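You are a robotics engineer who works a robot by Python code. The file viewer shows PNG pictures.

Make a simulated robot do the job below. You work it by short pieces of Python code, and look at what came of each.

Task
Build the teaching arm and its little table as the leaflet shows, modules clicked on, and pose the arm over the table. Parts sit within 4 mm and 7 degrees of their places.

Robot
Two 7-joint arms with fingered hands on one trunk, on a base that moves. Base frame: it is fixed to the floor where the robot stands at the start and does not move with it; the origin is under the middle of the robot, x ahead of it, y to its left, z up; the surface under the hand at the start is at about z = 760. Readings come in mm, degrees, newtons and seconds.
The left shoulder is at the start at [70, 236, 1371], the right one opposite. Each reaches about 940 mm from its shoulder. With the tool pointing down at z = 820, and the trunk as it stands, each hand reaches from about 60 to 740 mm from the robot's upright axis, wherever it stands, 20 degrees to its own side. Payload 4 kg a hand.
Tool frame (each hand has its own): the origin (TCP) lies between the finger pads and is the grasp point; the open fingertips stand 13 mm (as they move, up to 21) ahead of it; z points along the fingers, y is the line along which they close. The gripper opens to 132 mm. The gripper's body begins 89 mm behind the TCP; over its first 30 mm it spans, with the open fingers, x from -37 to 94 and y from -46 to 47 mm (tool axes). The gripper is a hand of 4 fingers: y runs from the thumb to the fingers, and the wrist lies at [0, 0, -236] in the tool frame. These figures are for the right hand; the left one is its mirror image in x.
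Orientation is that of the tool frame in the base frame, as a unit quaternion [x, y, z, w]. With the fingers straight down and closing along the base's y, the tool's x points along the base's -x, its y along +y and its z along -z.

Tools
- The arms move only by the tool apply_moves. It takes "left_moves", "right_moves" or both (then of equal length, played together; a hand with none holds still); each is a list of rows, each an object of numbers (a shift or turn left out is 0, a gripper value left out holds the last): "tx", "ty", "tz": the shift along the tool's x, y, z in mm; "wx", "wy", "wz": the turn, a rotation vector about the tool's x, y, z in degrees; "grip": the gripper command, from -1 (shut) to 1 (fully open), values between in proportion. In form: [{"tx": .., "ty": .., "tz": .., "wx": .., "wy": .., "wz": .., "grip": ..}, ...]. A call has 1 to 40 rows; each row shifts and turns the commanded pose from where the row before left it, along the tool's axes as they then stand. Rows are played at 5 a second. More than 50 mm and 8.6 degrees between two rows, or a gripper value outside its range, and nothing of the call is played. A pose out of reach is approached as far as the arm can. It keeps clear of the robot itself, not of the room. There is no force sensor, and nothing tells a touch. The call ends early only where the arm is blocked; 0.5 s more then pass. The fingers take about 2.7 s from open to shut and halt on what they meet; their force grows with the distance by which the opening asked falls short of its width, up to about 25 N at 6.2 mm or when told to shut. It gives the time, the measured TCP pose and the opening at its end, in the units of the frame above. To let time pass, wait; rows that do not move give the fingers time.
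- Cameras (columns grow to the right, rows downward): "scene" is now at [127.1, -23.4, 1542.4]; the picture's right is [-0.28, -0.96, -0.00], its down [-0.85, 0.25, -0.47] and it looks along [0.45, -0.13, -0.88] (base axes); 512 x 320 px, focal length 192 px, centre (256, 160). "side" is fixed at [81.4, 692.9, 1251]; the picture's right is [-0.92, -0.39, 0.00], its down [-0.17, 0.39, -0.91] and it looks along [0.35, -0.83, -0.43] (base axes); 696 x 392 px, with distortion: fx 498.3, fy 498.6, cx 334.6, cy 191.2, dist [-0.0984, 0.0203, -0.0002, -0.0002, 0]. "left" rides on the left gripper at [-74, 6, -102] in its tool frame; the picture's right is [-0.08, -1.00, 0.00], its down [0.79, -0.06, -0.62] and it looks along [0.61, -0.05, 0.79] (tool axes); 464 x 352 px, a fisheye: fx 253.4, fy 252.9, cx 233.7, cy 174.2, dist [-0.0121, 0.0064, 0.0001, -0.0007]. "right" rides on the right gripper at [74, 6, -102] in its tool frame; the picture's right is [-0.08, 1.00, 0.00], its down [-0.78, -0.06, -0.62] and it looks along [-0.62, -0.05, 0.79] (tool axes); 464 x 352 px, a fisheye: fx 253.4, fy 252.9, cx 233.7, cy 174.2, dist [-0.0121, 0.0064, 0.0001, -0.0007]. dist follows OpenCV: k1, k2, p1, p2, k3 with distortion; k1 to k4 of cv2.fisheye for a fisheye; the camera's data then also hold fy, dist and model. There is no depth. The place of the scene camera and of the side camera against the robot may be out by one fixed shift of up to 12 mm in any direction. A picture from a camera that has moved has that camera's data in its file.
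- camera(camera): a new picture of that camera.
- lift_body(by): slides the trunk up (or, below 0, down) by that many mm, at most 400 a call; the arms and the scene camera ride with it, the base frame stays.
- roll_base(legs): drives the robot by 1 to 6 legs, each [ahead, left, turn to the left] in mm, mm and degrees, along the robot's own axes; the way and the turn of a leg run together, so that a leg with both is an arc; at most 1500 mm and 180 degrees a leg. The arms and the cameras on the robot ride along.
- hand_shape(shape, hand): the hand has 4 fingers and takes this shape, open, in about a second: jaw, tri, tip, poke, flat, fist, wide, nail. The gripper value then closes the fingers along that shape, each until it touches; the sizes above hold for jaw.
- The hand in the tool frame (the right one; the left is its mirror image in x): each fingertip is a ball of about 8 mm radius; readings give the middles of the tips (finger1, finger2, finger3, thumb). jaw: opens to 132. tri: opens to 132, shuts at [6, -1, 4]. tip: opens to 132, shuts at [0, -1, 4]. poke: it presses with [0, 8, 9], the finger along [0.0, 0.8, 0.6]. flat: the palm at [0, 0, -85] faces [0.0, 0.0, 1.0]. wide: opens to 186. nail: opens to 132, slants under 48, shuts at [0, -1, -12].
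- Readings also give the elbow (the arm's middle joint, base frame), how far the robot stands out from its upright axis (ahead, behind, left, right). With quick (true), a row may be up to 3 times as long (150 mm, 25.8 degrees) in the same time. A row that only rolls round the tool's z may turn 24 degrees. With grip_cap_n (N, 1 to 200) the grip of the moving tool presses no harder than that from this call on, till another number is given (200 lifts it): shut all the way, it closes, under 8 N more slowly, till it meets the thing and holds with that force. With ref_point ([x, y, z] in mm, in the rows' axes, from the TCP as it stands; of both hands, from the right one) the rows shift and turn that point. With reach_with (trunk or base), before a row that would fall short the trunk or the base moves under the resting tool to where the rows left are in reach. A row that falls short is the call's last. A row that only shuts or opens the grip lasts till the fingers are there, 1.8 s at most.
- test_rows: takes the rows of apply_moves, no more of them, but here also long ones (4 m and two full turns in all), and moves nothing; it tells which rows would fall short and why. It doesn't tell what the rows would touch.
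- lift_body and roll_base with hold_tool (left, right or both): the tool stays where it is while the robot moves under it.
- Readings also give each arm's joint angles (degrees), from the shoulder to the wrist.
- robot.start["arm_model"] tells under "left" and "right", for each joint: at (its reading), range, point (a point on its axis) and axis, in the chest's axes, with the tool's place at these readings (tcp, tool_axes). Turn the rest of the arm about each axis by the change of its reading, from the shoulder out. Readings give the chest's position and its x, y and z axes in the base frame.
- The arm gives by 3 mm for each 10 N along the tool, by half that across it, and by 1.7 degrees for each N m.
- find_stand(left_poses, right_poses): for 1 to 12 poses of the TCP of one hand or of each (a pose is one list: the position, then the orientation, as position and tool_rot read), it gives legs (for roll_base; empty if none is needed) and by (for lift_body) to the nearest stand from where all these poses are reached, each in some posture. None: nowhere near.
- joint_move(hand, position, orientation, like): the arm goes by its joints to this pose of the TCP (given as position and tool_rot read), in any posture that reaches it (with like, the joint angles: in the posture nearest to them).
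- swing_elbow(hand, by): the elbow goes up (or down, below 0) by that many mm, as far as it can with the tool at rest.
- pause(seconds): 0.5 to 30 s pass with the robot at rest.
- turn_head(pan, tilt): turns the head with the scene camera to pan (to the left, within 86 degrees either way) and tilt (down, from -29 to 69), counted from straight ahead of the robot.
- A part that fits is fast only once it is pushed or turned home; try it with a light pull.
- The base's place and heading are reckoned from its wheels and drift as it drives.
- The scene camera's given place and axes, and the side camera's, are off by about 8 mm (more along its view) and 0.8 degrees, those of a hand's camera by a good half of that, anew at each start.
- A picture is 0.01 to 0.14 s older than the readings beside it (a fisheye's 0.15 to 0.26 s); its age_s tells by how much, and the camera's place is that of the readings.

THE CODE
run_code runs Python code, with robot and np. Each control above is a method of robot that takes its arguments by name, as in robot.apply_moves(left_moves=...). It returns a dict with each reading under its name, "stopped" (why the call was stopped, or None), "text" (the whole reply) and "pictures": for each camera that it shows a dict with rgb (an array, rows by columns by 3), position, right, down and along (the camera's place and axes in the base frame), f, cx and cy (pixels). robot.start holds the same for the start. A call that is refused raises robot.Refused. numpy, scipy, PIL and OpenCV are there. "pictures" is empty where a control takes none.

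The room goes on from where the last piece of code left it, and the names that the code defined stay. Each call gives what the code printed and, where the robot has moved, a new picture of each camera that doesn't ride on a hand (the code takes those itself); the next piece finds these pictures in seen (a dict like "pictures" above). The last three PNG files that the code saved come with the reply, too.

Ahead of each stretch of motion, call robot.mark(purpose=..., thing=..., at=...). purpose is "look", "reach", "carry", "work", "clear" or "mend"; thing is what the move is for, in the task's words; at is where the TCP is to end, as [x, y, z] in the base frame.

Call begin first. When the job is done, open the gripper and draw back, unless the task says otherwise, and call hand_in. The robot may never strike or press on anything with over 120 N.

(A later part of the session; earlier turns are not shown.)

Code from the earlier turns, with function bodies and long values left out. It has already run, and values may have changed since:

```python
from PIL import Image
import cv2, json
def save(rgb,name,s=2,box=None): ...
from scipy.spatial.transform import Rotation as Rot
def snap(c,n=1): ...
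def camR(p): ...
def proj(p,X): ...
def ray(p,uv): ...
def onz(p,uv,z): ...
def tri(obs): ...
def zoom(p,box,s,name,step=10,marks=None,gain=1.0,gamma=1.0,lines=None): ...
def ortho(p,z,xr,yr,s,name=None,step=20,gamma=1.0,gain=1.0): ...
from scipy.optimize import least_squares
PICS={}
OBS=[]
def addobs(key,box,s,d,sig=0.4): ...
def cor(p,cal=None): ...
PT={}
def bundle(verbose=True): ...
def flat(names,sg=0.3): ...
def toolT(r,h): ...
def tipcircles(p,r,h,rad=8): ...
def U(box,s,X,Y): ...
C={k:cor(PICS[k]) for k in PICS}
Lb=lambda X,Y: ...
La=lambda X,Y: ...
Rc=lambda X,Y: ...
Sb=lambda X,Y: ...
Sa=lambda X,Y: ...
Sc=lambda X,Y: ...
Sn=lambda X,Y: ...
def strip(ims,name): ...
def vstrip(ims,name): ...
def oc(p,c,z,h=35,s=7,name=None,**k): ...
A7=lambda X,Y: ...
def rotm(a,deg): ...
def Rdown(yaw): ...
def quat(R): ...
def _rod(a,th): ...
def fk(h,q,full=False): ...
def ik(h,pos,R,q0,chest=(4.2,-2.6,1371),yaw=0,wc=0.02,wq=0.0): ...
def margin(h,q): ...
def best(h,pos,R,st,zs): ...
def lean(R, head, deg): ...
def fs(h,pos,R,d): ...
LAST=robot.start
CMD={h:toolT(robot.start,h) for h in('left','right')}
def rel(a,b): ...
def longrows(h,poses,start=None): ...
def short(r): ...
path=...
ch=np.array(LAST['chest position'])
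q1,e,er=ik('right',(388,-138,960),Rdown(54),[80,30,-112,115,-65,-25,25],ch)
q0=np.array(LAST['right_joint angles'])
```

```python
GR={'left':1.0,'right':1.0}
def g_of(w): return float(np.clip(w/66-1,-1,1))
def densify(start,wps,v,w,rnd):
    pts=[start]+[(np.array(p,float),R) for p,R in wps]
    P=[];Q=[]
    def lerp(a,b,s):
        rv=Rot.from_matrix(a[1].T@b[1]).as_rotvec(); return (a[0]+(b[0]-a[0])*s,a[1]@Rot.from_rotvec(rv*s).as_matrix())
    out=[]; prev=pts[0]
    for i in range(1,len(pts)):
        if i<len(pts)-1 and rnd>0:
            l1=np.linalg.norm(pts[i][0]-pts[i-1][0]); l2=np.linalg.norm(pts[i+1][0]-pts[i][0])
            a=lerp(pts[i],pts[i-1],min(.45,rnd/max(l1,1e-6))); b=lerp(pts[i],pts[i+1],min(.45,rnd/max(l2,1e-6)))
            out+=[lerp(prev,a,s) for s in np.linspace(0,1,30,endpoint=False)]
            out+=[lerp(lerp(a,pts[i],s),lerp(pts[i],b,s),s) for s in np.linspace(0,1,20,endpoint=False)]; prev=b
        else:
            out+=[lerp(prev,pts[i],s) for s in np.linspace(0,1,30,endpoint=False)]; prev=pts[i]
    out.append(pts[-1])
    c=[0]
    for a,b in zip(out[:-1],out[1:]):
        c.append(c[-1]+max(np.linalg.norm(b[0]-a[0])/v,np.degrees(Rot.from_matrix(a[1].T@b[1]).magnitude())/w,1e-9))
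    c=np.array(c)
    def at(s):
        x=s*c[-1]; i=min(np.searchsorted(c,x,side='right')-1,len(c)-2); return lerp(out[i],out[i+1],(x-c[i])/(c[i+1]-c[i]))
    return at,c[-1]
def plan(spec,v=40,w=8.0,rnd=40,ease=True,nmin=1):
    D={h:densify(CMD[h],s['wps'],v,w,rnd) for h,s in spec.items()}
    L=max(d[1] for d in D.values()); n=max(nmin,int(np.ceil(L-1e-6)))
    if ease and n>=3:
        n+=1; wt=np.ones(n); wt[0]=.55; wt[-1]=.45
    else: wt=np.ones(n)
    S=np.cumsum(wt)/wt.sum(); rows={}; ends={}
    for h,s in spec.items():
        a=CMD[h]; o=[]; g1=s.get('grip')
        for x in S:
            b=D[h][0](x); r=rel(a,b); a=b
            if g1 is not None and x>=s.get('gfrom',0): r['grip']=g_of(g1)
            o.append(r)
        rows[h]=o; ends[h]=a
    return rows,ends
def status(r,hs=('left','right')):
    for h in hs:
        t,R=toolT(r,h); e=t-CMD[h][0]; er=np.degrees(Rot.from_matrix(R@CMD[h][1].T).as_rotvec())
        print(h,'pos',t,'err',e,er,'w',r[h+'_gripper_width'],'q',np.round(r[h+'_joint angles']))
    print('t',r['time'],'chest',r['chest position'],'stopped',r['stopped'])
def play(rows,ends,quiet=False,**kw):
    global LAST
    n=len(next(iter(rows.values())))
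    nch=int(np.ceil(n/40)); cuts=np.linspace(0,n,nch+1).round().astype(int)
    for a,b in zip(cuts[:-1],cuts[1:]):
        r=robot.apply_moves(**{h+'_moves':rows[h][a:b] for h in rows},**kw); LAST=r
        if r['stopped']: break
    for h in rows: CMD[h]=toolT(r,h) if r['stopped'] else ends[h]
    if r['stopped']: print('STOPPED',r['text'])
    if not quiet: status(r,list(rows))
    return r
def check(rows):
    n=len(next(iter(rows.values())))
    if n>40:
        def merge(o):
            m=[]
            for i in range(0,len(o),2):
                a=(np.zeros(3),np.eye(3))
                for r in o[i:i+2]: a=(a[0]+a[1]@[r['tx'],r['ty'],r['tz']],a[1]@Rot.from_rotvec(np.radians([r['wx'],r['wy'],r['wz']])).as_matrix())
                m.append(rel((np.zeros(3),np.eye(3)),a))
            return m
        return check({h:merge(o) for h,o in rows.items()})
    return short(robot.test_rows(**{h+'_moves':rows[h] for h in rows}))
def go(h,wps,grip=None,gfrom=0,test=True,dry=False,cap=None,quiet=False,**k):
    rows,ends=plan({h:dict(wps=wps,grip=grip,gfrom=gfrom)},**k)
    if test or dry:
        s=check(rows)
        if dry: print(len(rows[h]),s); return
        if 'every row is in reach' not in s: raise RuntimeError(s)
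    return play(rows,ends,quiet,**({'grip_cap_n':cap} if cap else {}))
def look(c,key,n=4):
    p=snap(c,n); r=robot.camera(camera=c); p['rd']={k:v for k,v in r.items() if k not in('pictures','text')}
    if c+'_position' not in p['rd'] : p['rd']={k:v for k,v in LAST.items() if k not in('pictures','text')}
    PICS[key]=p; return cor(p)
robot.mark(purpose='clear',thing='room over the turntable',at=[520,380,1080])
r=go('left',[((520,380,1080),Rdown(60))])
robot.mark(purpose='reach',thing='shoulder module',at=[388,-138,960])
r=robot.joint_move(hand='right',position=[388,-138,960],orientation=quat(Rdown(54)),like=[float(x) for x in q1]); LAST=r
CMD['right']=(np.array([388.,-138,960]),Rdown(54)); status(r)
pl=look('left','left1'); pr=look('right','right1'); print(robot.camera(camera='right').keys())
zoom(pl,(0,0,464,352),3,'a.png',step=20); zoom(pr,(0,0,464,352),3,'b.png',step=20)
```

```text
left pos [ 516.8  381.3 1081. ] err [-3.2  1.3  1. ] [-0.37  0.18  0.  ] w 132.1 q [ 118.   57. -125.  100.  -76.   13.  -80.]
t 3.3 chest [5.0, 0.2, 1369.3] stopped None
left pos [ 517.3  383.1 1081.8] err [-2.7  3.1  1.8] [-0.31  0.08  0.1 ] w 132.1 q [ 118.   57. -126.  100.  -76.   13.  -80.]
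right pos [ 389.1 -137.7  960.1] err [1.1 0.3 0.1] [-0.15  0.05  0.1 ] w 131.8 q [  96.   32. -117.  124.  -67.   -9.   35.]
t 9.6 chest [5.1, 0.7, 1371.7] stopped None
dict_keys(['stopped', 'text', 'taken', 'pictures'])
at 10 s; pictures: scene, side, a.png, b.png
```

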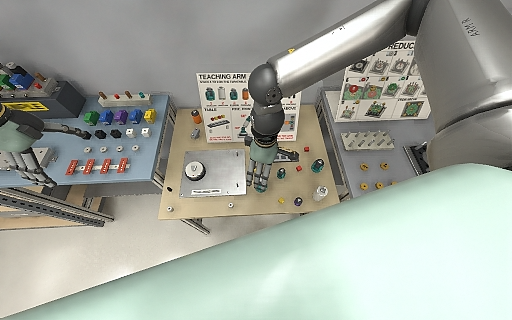

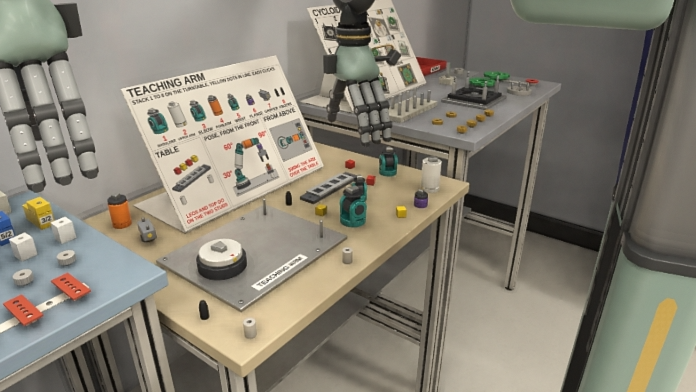

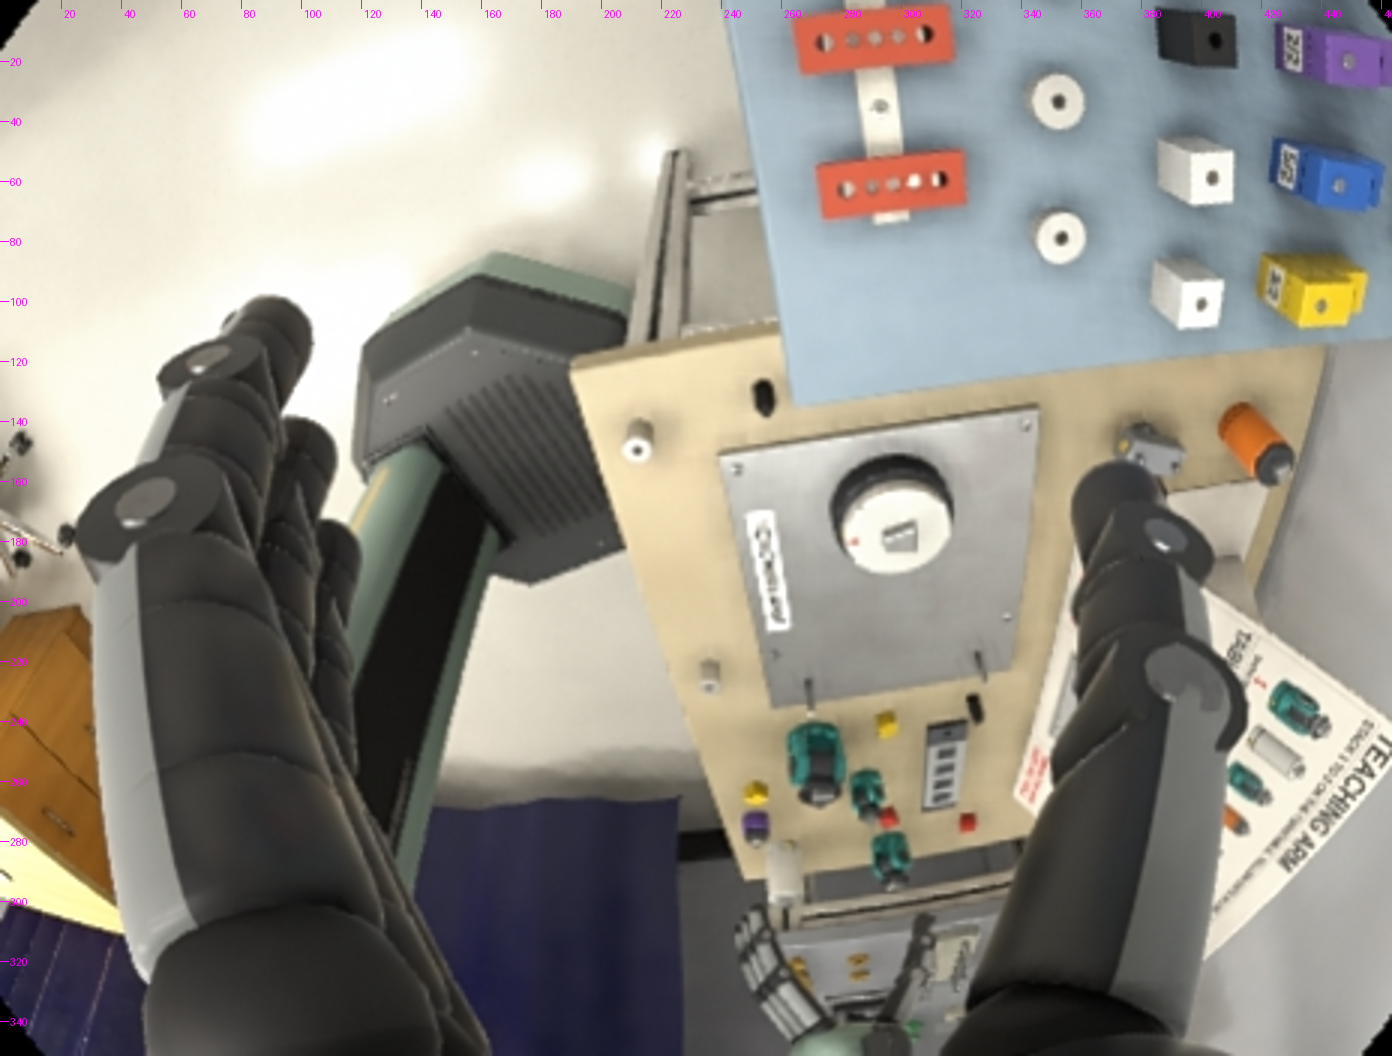

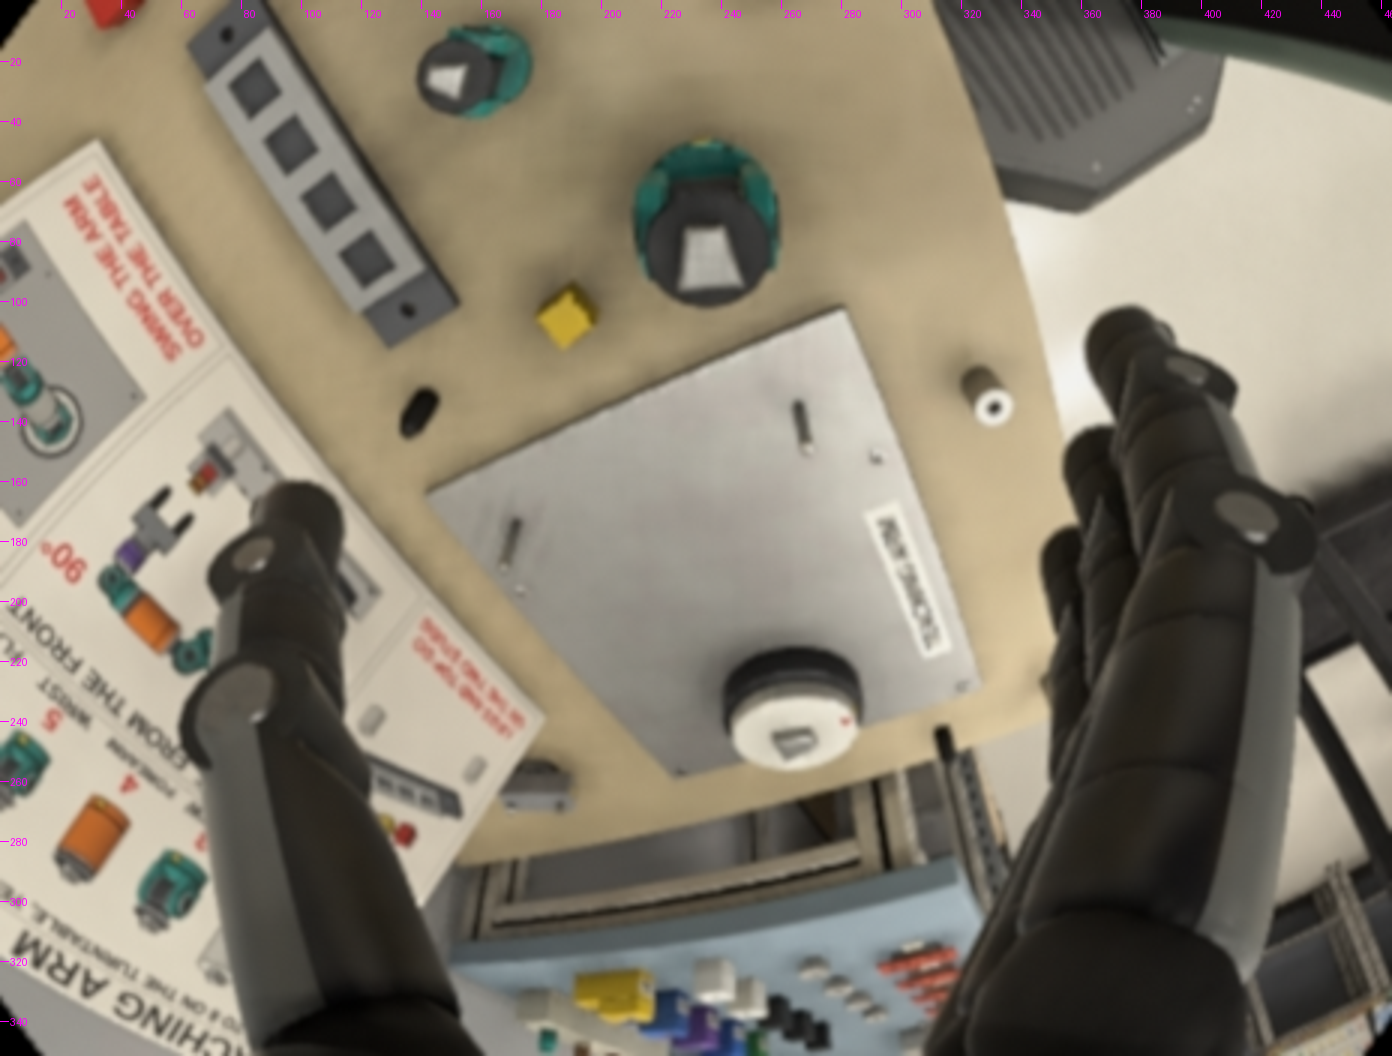

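```python
from scipy.ndimage import gaussian_filter
def patch(p,X,e1,e2,h,res):
    g=np.arange(-h,h+1e-6,res); A,B=np.meshgrid(g,g)
    uv=proj(p,X+np.outer(A.ravel(),e1)+np.outer(B.ravel(),e2)).astype(np.float32)
    H,W=p['rgb'].shape[:2]
    ok=uv[:,0].min()>0 and uv[:,1].min()>0 and uv[:,0].max()<W-1 and uv[:,1].max()<H-1
    return cv2.remap(np.asarray(p['rgb'],np.float32),uv[:,0].reshape(A.shape),uv[:,1].reshape(A.shape),cv2.INTER_CUBIC,borderMode=cv2.BORDER_REPLICATE),ok
EX,EY,EZ=np.eye(3)
FE={}   # name -> (e1,e2,half,refkey)
for n,h,k in [('k1',14,'right0'),('k2',14,'right0'),('k3',14,'right0'),('k4',14,'right0'),('hL',7,'right0'),('hR',7,'right0'),('legM',7,'left0'),('legL',6,'left0'),('tri',6,'left0'),('sFL',7,'side0'),('sFR',7,'side0'),('sBL',7,'side0'),('sBR',7,'side0')]: FE[n]=(EX,EY,h,k)
def mmpx(p,X,e1,e2):
    u=proj(p,[X,X+e1,X+e2]); s=np.linalg.svd(np.array([u[1]-u[0],u[2]-u[0]]))[1]; return 1/s
def match(key,n,srch=5,res=0.25):
    e1,e2,h,rk=FE[n]; ref=cor(PICS[rk]); p=cor(PICS[key]); X=PT[n]
    uv=[o[2] for o in OBS if o[0]==rk and o[1]==n][0]; d=ray(ref,uv); nn=np.cross(e1,e2); Xr=ref['position']+d*((X-ref['position'])@nn)/(d@nn)
    if h>15: res=0.5
    if (X-p['position'])@p['along']<20: return None
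    T,ok0=patch(ref,Xr,e1,e2,h,res); S,ok=patch(p,X,e1,e2,h+srch,res)
    if not patch(p,X,e1,e2,h,h)[1]: return None
    m=cv2.matchTemplate(S,T,cv2.TM_CCOEFF_NORMED); i,j=np.unravel_index(m.argmax(),m.shape)
    if i in(0,m.shape[0]-1) or j in(0,m.shape[1]-1): return None
    dj=.5*(m[i,j-1]-m[i,j+1])/(m[i,j-1]-2*m[i,j]+m[i,j+1]); di=.5*(m[i-1,j]-m[i+1,j])/(m[i-1,j]-2*m[i,j]+m[i+1,j])
    off=np.array([(j+dj)*res-srch,(i+di)*res-srch])
    return proj(p,X+off[0]*e1+off[1]*e2)[0],m[i,j],off
def setobs(key,n,uv,sig=0.3):
    OBS[:]=[o for o in OBS if not(o[0]==key and o[1]==n)]; OBS.append((key,n,np.array(uv,float),sig))
GONE=set()
def auto(key,thr=0.85,srch=5,names=None,verbose=True):
    o=[]
    for n in (names or FE):
        if FE[n][3]==key or (n in GONE and names is None): continue
        r=match(key,n,srch)
        if r and r[1]>thr: setobs(key,n,r[0],0.3); o.append('%s(%.2f %.1f,%.1f)'%(n,r[1],*r[2]))
    if verbose: print(key,' '.join(o))
# leaflet plane
LB=np.array([671.9,34.2,764.5]); E1=PT['lBR']-LB; E1[2]=0; E1/=np.linalg.norm(E1)
E2=np.array([696.5,-409,1028.6])-PT['lBR']; E2-=E1*(E2@E1); LH=np.linalg.norm(E2); E2/=LH; print(E1,E2,LH)
def leafview(p,s=3):
    A,B=np.meshgrid(np.arange(0,425,1/s),np.arange(300,0,-1/s))
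    uv=proj(p,LB+np.outer(A.ravel(),E1)+np.outer(B.ravel(),E2)).astype(np.float32)
    return Image.fromarray(np.clip(cv2.remap(np.asarray(p['rgb'],np.float32),uv[:,0].reshape(A.shape),uv[:,1].reshape(A.shape),cv2.INTER_CUBIC),0,255).astype(np.uint8))
look('side','side1',6); look('scene','scene1',4)
leafview(cor(PICS['side1'])).save('a.png'); leafview(cor(PICS['right1'])).save('b.png')
for k in('right1','left1','side1'): auto(k,0.7,7)
zoom(PICS['right1'],(130,0,350,270),5,'c.png',gain=1.2)
```

```text
[-0.28 -0.96  0.  ] [ 0.47 -0.14  0.87] 299.9392952679966
right1 k1(0.98 2.2,2.4) k2(0.99 2.1,2.0) k3(0.99 2.4,1.8) k4(0.99 2.2,1.6) hL(0.97 2.3,2.8) hR(0.97 1.3,0.7) legM(0.97 1.3,4.0) tri(0.83 2.0,3.6)
left1 legM(0.84 1.7,-5.7) legL(0.97 2.9,-4.9) tri(0.91 3.1,-6.5)
side1 k1(0.96 -0.7,0.1) k2(0.93 -1.2,0.6) k3(0.95 -0.4,-0.1) k4(0.94 -0.5,0.9) hL(0.89 -1.7,0.5) legM(0.95 -0.0,0.8) legL(0.95 0.0,0.0) tri(0.84 -0.1,-0.0) sFL(1.00 -0.0,-0.2) sFR(1.00 -0.5,0.5) sBL(0.98 -0.1,0.0) sBR(1.00 -0.0,-0.1)
at 10 s; pictures: a.png, b.png, c.png
```

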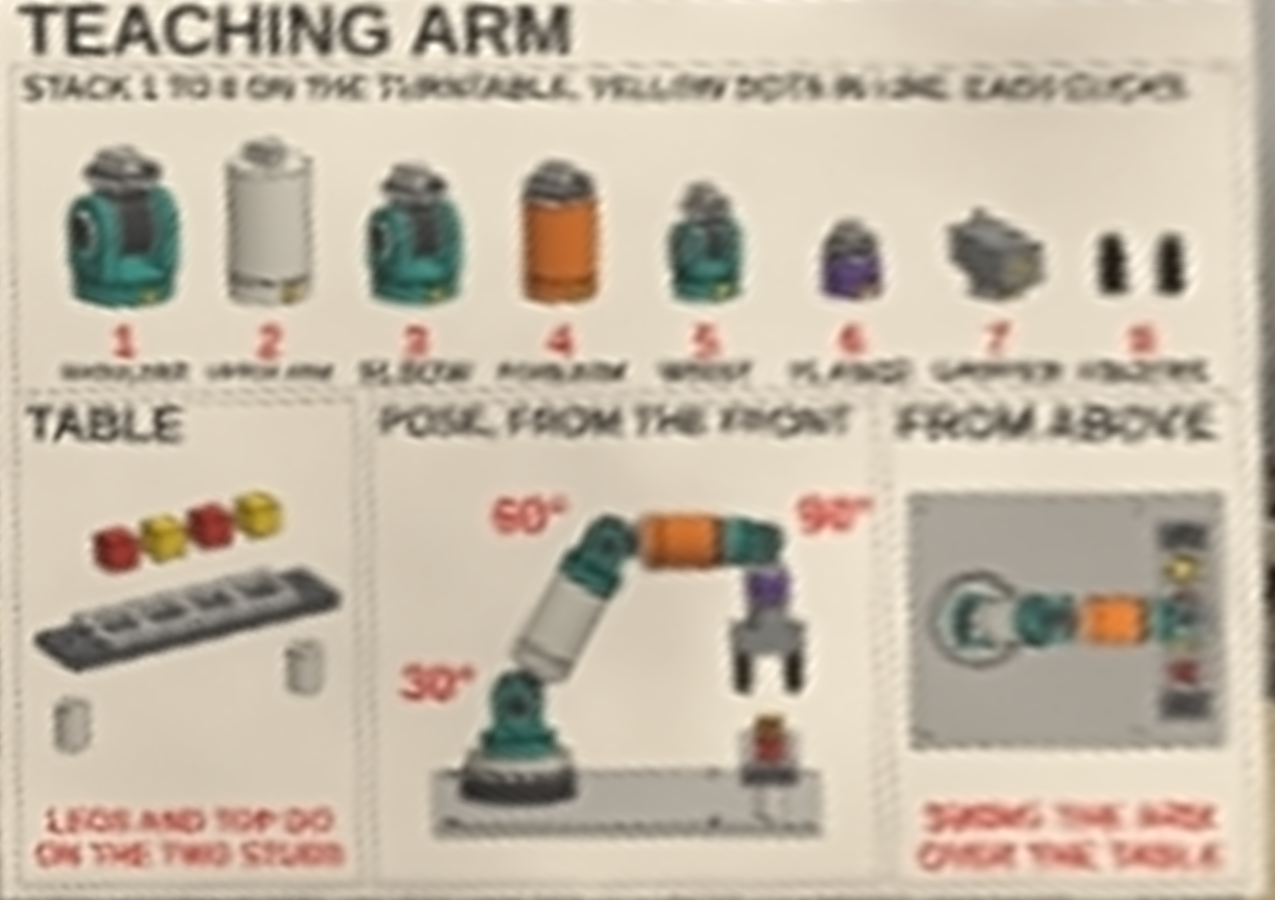

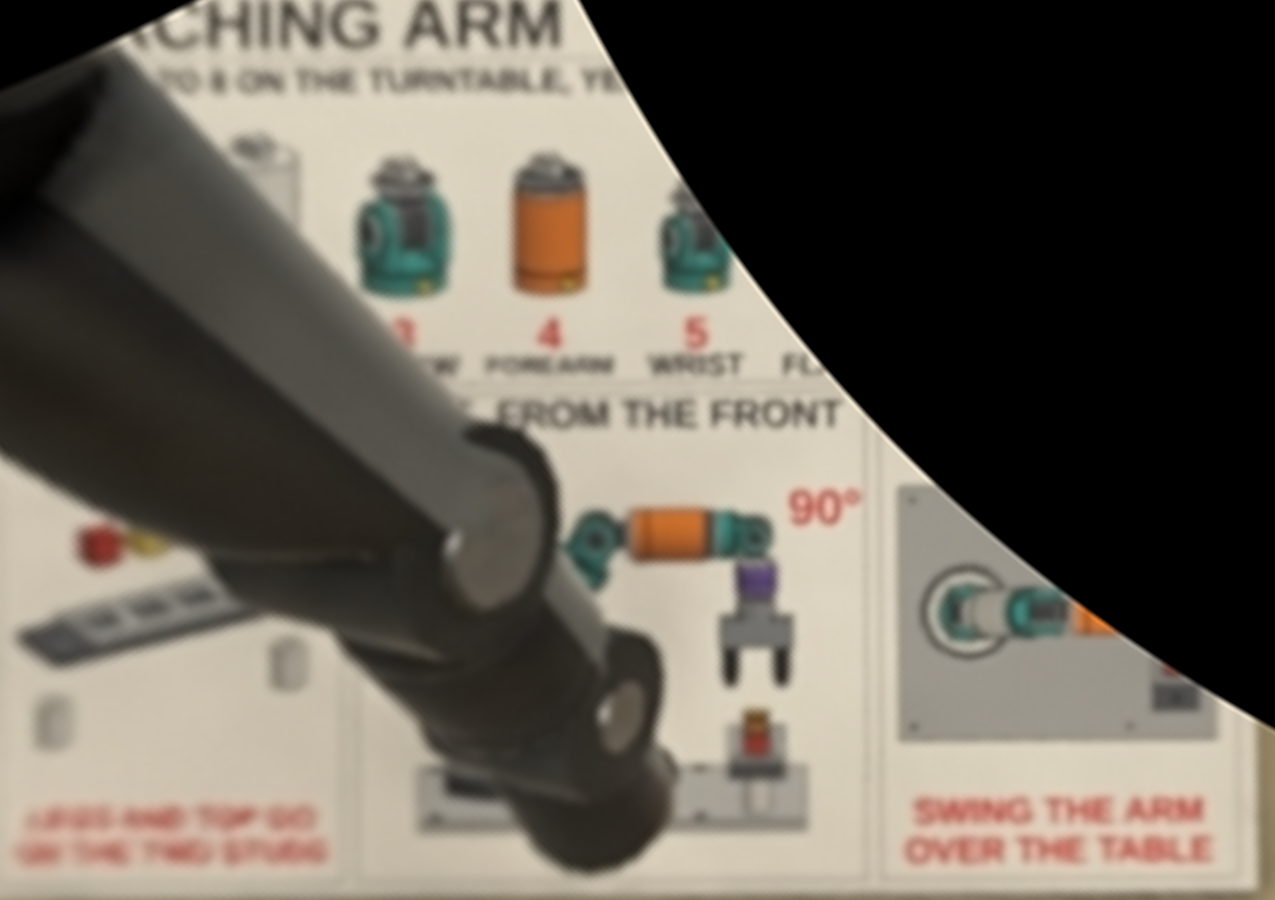

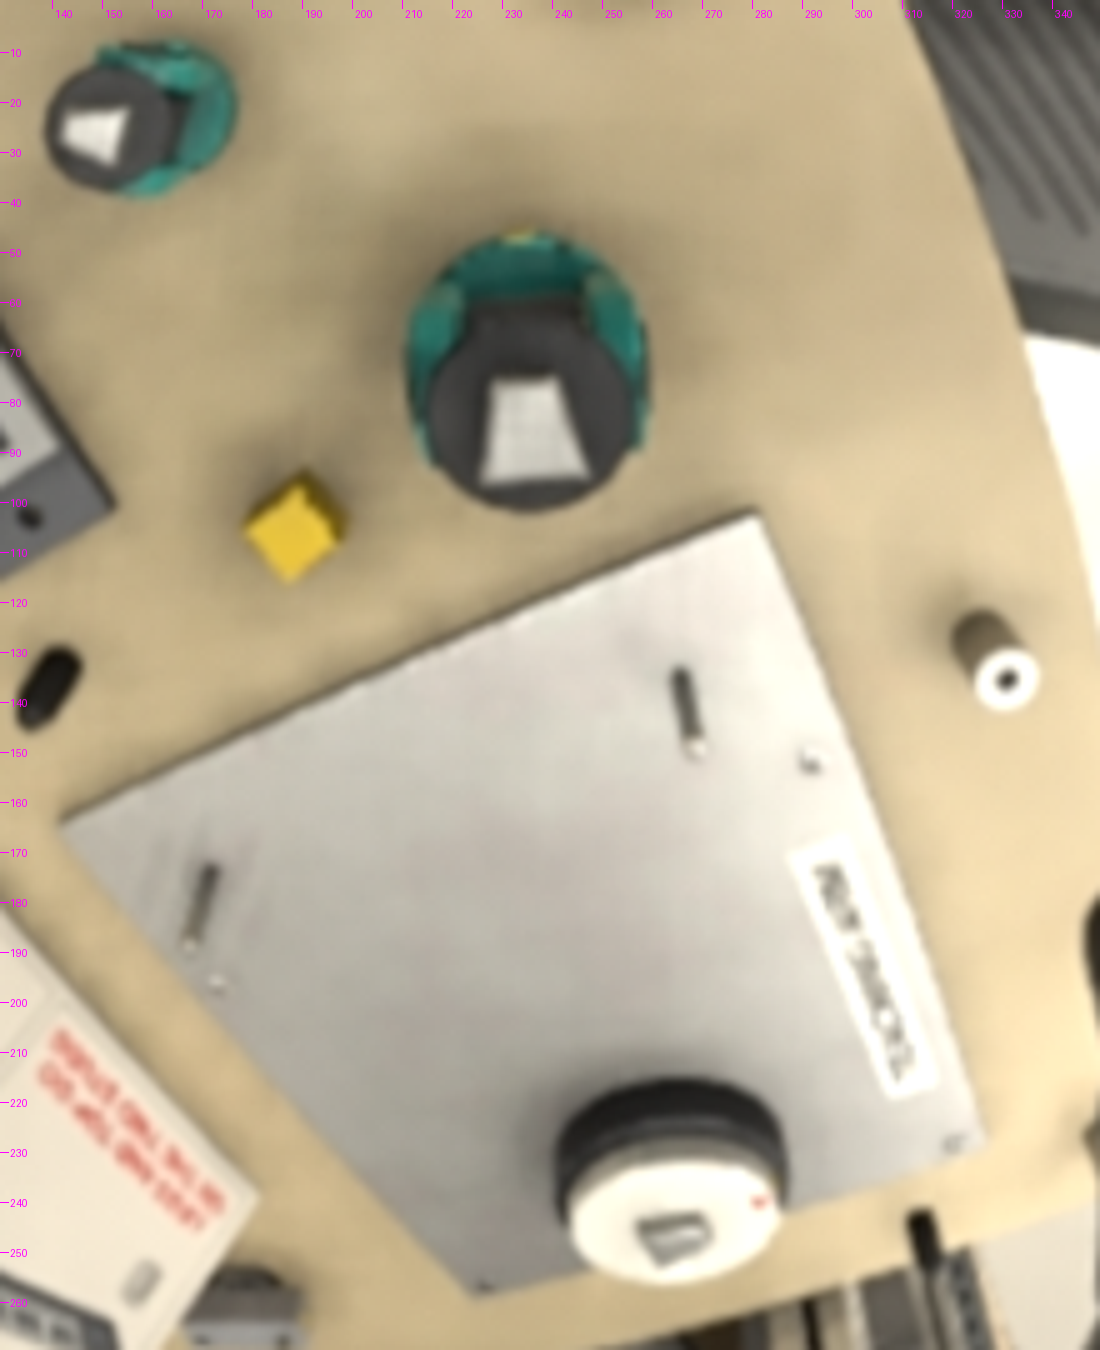

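```python
OBS[:]=[o for o in OBS if o[0]!='side1']
addobs('right1',(130,0),5,dict(pFR=(759,509),pBR=(56,824),pFL=(987,1140),pBL=(472,1301),stF=(695,748),stFb=(680,676),stB=(190,945),stBb=(211,871),sFR=(811,762),sBR=(219,983),sFL=(955,1143),sBL=(486,1286),y1=(289,533)))
addobs('left0',(280,0),7,dict(pBR=(305,22)))
addobs('left1',(0,0),3,dict(sFL=(737,469),sBL=(1026,426),sBR=(1007,617),sFR=(775,656),pFL=(720,454),pBL=(1039,407),stF=(810,711),stB=(984,677),y1=(887,727),y2=(756,796),r2=(968,825)),0.6)
def leafpt(n,X,Y,h,rk):
    PT[n]=LB+E1*X/3+E2*(300-Y/3); FE[n]=(E1,E2,h,rk); setobs(rk,n,proj(cor(PICS[rk]),PT[n])[0],0.3)
for n,X,Y,h in [('Lsw',1060,830,22),('L90',822,506,16),('Lgr',755,640,18),('Lfo',665,535,20),('Llg',170,836,20),('Lel',403,230,22),('Lfa',550,230,22),('Ltt',968,612,18),('Lcu',755,740,14)]: leafpt(n,X,Y,h,'right1')
for k in('right0','left0','left1','side0','side1','scene0'): auto(k,0.8,9,[n for n in FE if n[0]=='L'])
bundle()
```

```text
right0 Lsw(0.95 2.3,-2.4) L90(0.95 3.1,-2.1) Lgr(0.99 2.6,-2.2) Ltt(0.94 3.0,-2.1) Lcu(0.99 2.5,-2.2)
left0 Lsw(0.95 4.3,-2.8) Ltt(0.98 4.0,-2.0)
left1 Lsw(0.82 5.2,3.3) Lel(0.94 2.9,3.6)
side0 Lsw(0.95 3.5,-2.2) L90(0.94 3.6,-2.5) Lgr(0.99 4.0,-2.3) Lfo(0.99 4.0,-2.2) Llg(0.92 6.2,-0.7) Lel(0.97 3.7,-2.1) Lfa(0.99 3.3,-2.5) Ltt(0.92 3.4,-2.8) Lcu(0.99 4.3,-1.9)
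side1 Lsw(0.94 3.5,-2.2) L90(0.94 3.5,-2.5) Lgr(0.99 4.0,-2.3) Lfo(0.99 4.0,-2.3) Llg(0.92 6.2,-0.7) Lel(0.98 3.6,-2.2) Lfa(0.99 3.4,-2.5) Ltt(0.93 3.4,-2.8) Lcu(0.99 4.2,-1.9)
scene0 Lsw(0.81 2.0,-2.9) L90(0.88 2.9,-3.0) Lgr(0.94 3.1,-3.0) Lfo(0.96 3.0,-3.3) Llg(0.84 4.2,-2.5) Lel(0.94 3.6,-2.8) Lfa(0.96 3.3,-2.5) Lcu(0.97 3.0,-2.3)
scene [4.88 3.11 5.91 0.03 1.27 1.45] +- [4.77 5.63 2.64 0.37 0.32 0.12]
side [ 2.61 -2.67 -2.64 -0.45  0.35  0.82] +- [1.87 3.   1.94 0.12 0.12 0.1 ]
left [ 1.75  1.59  0.48 -0.34 -0.1   0.73] +- [1.28 1.66 2.   0.1  0.12 0.1 ]
right [-1.39 -1.62 -0.95 -0.43 -0.32  0.72] +- [0.55 1.61 1.98 0.09 0.08 0.06]
L90 [ 653.21 -253.21  879.53] [1.  0.7 2.6] right1:0.1 right0:0.1 side0:0.0 side1:0.0 scene0:0.1
Lcu [ 622.89 -220.57  812.54] [0.9 0.7 2.6] right1:0.0 right0:0.0 side0:0.0 side1:0.0 scene0:0.1
Lel [ 736.65 -133.63  960.22] [1.  1.  2.5] right1:0.2 left1:0.6 side0:0.1 side1:0.1 scene0:0.1
Lfa [ 722.41 -180.19  959.7 ] [1.1 0.9 2.5] right1:0.0 side0:0.0 side1:0.0 scene0:0.0
Lfo [ 663.35 -201.86  871.65] [1.  0.9 2.6] right1:0.1 side0:0.0 side1:0.0 scene0:0.1
Lgr [ 638.47 -225.35  841.21] [1.  0.7 2.6] right1:0.1 right0:0.1 side0:0.1 side1:0.1 scene0:0.0
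Llg [663.09 -31.05 786.86] [0.9 1.  2.6] right1:0.1 side0:0.1 side1:0.1 scene0:0.0
Lsw [ 579.79 -312.83  786.06] [0.9 0.7 2.6] right1:0.1 right0:0.1 left0:0.1 left1:0.4 side0:0.1 side1:0.1 scene0:0.1
Ltt [ 622.77 -294.5   848.65] [1.  0.7 2.6] right1:0.2 right0:0.1 left0:0.2 side0:0.1 side1:0.2
hL [ 507.92 -193.37  770.85] [0.7 0.7 2.6] side0:0.1 left0:0.2 right0:0.1 right1:0.1
hR [ 468.58 -337.08  770.72] [0.8 0.6 2.6] left0:0.7 right0:0.3 right1:0.3
k1 [ 500.35 -221.27  775.52] [0.7 0.6 2.6] side0:0.2 left0:0.1 right0:0.2 scene0:0.2 right1:0.0
k2 [ 492.25 -250.45  775.43] [0.7 0.6 2.6] side0:0.1 left0:0.3 right0:0.1 scene0:0.2 right1:0.1
k3 [ 484.65 -279.69  775.49] [0.7 0.6 2.6] side0:0.1 left0:0.1 right0:0.0 scene0:0.1 right1:0.1
k4 [ 476.73 -308.79  775.46] [0.7 0.6 2.6] side0:0.1 left0:0.1 right0:0.1 scene0:0.1 right1:0.0
lBR [ 551.8  -372.91  768.89] [1.1 0.8 2.7] side0:0.3 left0:0.2 right0:0.2 scene0:0.4
legL [405.   231.15 787.42] [0.6 0.7 2.5] side0:0.1 left0:0.3 scene0:0.4 left1:0.1
legM [344.04   2.59 787.37] [0.5 0.7 2.5] side0:0.1 left0:0.2 right0:0.6 scene0:0.2 right1:0.3 left1:0.1
pBL [655.65 137.01 770.84] [0.9 1.1 2.5] side0:0.2 right0:0.5 right1:0.5 left1:0.6
pBR [ 583.08 -127.36  769.26] [0.9 0.9 2.7] right1:0.1 left0:0.1
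pFL [443.22 194.35 770.04] [0.6 0.8 2.5] side0:0.2 left0:0.3 scene0:0.3 right1:0.7 left1:0.9
pFR [371.3  -69.81 770.05] [0.5 0.7 2.5] side0:0.6 left0:0.3 right0:0.2 scene0:0.3 right1:0.6
r1 [ 410.95 -324.08  779.58] [0.7 0.6 2.6] side0:0.2 left0:0.6 right0:0.2 scene0:0.3
r2 [ 491.32 -399.83  779.68] [0.9 0.7 2.6] side0:0.2 left0:0.2 right0:0.1 scene0:0.1 left1:0.8
sBL [642.08 129.44 772.3 ] [0.8 1.1 2.5] side0:0.1 right0:0.1 scene0:0.2 right1:0.3 left1:0.6
sBR [592.42 -52.81 772.08] [0.8 1.  2.5] side0:0.3 scene0:0.3 right1:0.4 left1:0.1
sFL [451.62 180.91 772.17] [0.6 0.8 2.5] side0:0.0 left0:0.4 scene0:0.5 right1:0.2 left1:0.5
sFR [402.49  -0.4  772.12] [0.5 0.7 2.5] side0:0.6 left0:0.1 right0:0.2 scene0:0.5 right1:0.3 left1:0.6
stB [558.03 -84.41 805.9 ] [0.7 0.9 2.5] side0:0.4 left0:0.1 right1:0.3 left1:2.0
stBb [558.64 -84.26 771.01] [0.7 0.9 2.6] side0:0.3 left0:0.3 right1:0.2
stF [414.83 -44.87 806.05] [0.5 0.7 2.5] side0:0.4 left0:0.2 right0:0.2 right1:0.2 left1:0.6
stFb [414.8  -45.29 770.93] [0.5 0.7 2.5] side0:0.1 left0:0.3 right0:0.1 right1:0.2
tri [504.68 115.99 806.62] [0.6 0.8 2.5] side0:0.4 left0:0.2 scene0:0.3 right1:0.1 left1:0.3
y1 [ 458.46 -143.35  779.77] [0.6 0.7 2.6] side0:0.5 left0:0.7 right0:0.1 scene0:0.2 right1:0.3 left1:1.1
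y2 [ 301.7  -196.09  779.7 ] [0.8 0.9 2.6] side0:0.5 left0:0.2 scene0:0.3 left1:0.8
at 10 s; pictures: none, as the robot has not moved
```

```python
from scipy.ndimage import map_coordinates, gaussian_filter1d
def circ(c,r,a0=0,a1=360,n=36,R=np.eye(3)):
    t=np.radians(np.linspace(a0,a1,n,endpoint=(a1-a0)%360!=0))
    return np.array(c)+r*np.stack([np.cos(t),np.sin(t),0*t],1)@R.T, np.stack([-np.sin(t),np.cos(t),0*t],1)@R.T
def seg(a,b,n=8,m=0.2):
    a=np.array(a,float); b=np.array(b,float); s=np.linspace(m,1-m,n)[:,None]; return a+(b-a)*s,np.tile((b-a)/np.linalg.norm(b-a),(n,1))
def trapc(c,head,L,wn,ww,R=np.eye(3)):
    Q=R@rotm([0,0,1],head); return [np.array(c)+Q@v for v in[(L/2,-wn/2,0),(L/2,wn/2,0),(-L/2,ww/2,0),(-L/2,-ww/2,0)]]
def poly(cs,n=8,which=None,m=0.2): return [seg(cs[i],cs[(i+1)%len(cs)],n,m) for i in (range(len(cs)) if which is None else which)]
def sil(p,c0,c1,r,n=8,side=(1,-1),m=0.1):
    c0=np.array(c0,float); c1=np.array(c1,float); a=(c1-c0)/np.linalg.norm(c1-c0); d=p['position']-c0; d-=a*(d@a); D=np.linalg.norm(d); d/=D; b=np.cross(a,d)
    cs=r/D; return [seg(c0+r*(cs*d+s*np.sqrt(1-cs*cs)*b),c1+r*(cs*d+s*np.sqrt(1-cs*cs)*b),n,m) for s in side]
def hd(p,c):
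    d=p['position']-np.array(c); return np.degrees(np.arctan2(d[1],d[0]))
def edgefit(model,x0,views,srch=(3,2,1.5),prior=None,mingrad=6,verbose=True,sm=0.4):
    x=np.array(x0,float); x00=x.copy()
    def pts(x,i):
        m=model(x,views[i],i); return np.vstack([a for a,b in m]),np.vstack([b for a,b in m])
    for sr in srch:
        data=[]
        for i,p in enumerate(views):
            X,T=pts(x,i); uv=proj(p,X); t=proj(p,X+T*.3)-uv; t/=np.linalg.norm(t,axis=1)[:,None]; nr=np.stack([-t[:,1],t[:,0]],1)
            s=np.arange(-sr-1,sr+1.001,.1); G=uv[:,None]+nr[:,None]*s[None,:,None]
            pr=np.stack([map_coordinates(np.asarray(p['rgb'],float)[...,c],[G[...,1],G[...,0]],order=3,mode='nearest') for c in range(3)],-1)
            g=np.linalg.norm(gaussian_filter1d(pr,sm*10,axis=1,order=1),axis=2)*10; g=g[:,10:-10]; s=s[10:-10]
            k=g.argmax(1); gm=g.max(1); H,W=p['rgb'].shape[:2]
            ok=(k>0)&(k<len(s)-1)&(gm>mingrad)&(uv[:,0]>2)&(uv[:,1]>2)&(uv[:,0]<W-3)&(uv[:,1]<H-3)
            data.append((uv+nr*s[k][:,None],nr,ok*np.minimum(gm/25,1)))
        def f(x):
            r=[((proj(p,pts(x,i)[0])-d[0])*d[1]).sum(1)*d[2]/.4 for i,(p,d) in enumerate(zip(views,data))]
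            if prior is not None: r.append((x-x00)/np.array(prior)*3)
            return np.concatenate(r)
        s=least_squares(f,x,loss='cauchy',f_scale=1.0,x_scale=1.0); x=s.x
    r=f(x)
    if verbose: print(x,'med res px %.2f'%(np.median(np.abs(r[r!=0]))*.4),'n',int(sum((d[2]>0).sum() for d in data)))
    return x
def show(model,x,views,name,pad=12,H=450,**k):
    ims=[]
    for i,p in enumerate(views):
        m=model(x,p,i); L=[proj(p,a) for a,b in m]; A=np.vstack(L); lo=A.min(0)-pad; hi=A.max(0)+pad
        s=max(2,int(H/max(hi-lo))); ims.append(zoom(p,(lo[0],lo[1],hi[0],hi[1]),s,None,lines=L,**k))
    return strip(ims,name)
def V(*keys): return [cor(PICS[k]) for k in keys]
ZT=762.0
def m_sh(x,p,i):
    cx,cy,h,zp,L,wn,ww,zd,rd,rb=x
    a=hd(p,(cx,cy,0))
    o=[circ((cx,cy,zd),rd,a+120,a+240,16),circ((cx,cy,ZT+1),rb,a-60,a+60,14)] if i!=1 else [circ((cx,cy,ZT+1),rb,a-60,a+60,14)]
    if i<3: o+=poly(trapc((cx,cy,zp),h,L,wn,ww))
    return o
vs=V('right1','right0','left0')
xsh=edgefit(m_sh,[388,-139,234,836,18,11,18,828,19.5,23],vs)
a=show(m_sh,xsh,vs,None)
def m_tt(x,p,i):
    cx,cy,h,zp,L,wn,ww,zd,rd,rb=x
    a=hd(p,(cx,cy,0))
    return [circ((cx,cy,zd),rd,a+110,a+250,20),circ((cx,cy,ZT+9),rb,a-70,a+70,20)]+poly(trapc((cx,cy,zp),h,L,wn,ww))
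vt=V('left0','left1','right1','side1')
xtt=edgefit(m_tt,[535.5,107.5,166,814,22,13,21,805,39,44],vt)
b=show(m_tt,xtt,vt,None)
vstrip([a,b],'a.png')
```

```text
[ 386.56 -138.89  235.19  837.12   19.13   10.74   19.34  828.49   20.22   25.87] med res px 0.11 n 168
[533.75 108.03 165.47 814.18  21.49  10.94  21.15 805.55  35.74  40.56] med res px 0.23 n 277
at 10 s; pictures: a.png
```

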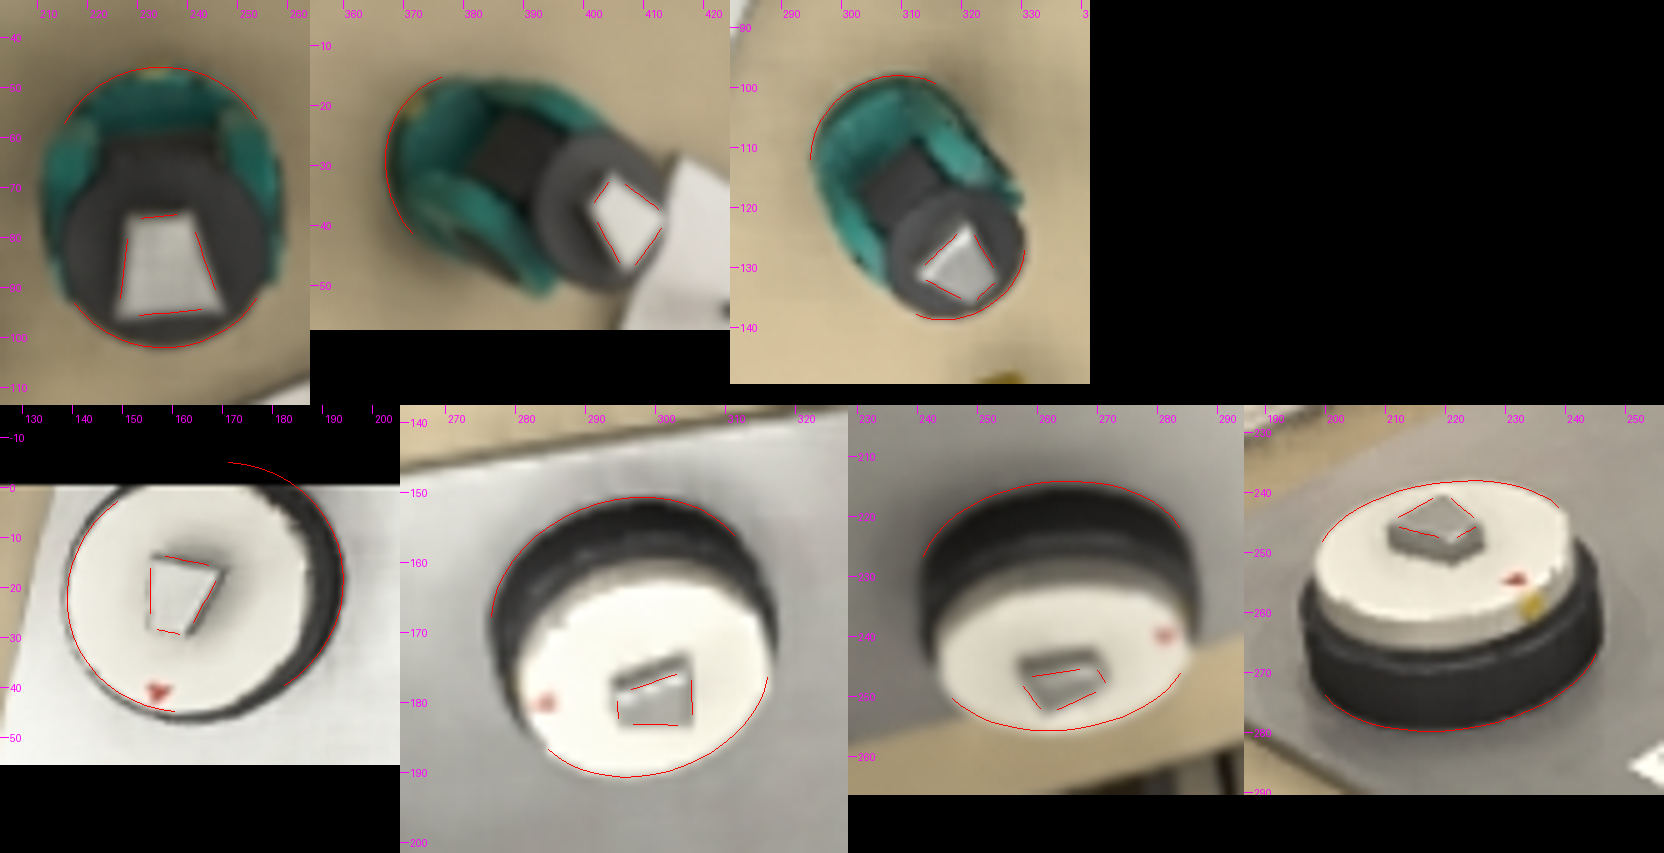

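```python
print('hinge',onz(cor(PICS['side0']),U((270,135),8,715,598),800))
robot.mark(purpose='reach',thing='shoulder module',at=[386.6,-138.9,808])
r=go('right',[((386.6,-138.9,808),Rdown(55.2))],grip=78,v=30)
print(r['right_fingertips'])
p=look('right','right2'); auto('right2')
zoom(p,(0,0,464,352),3,'a.png',step=20,lines=tipcircles(p,r,'right')+[proj(p,a) for a,b in m_sh(xsh,p,0)],gamma=.8)
p=look('side','side2'); zoom(p,(300,120,420,245),8,'b.png',lines=tipcircles(p,r,'right'),gamma=.8)
```

```text
hinge [ 367.39 -123.67  800.  ]
right pos [ 386.4 -138.9  809.8] err [-0.2  0.   1.8] [-0.    0.26 -0.17] w 78.0 q [  78.   27. -124.  106.  -53.  -20.   20.]
t 11.5 chest [4.4, 1.0, 1371.9] stopped None
[[23.7, 45.9, 4.4], [0.0, 45.5, 4.7], [-22.7, 46.6, 4.1], [0.3, -49.4, 3.8]]
right2 k1(0.97 3.9,-0.9) k2(0.98 3.7,-1.4) hL(0.96 3.7,-0.8)
at 11 s; pictures: scene, side, a.png, b.png
```

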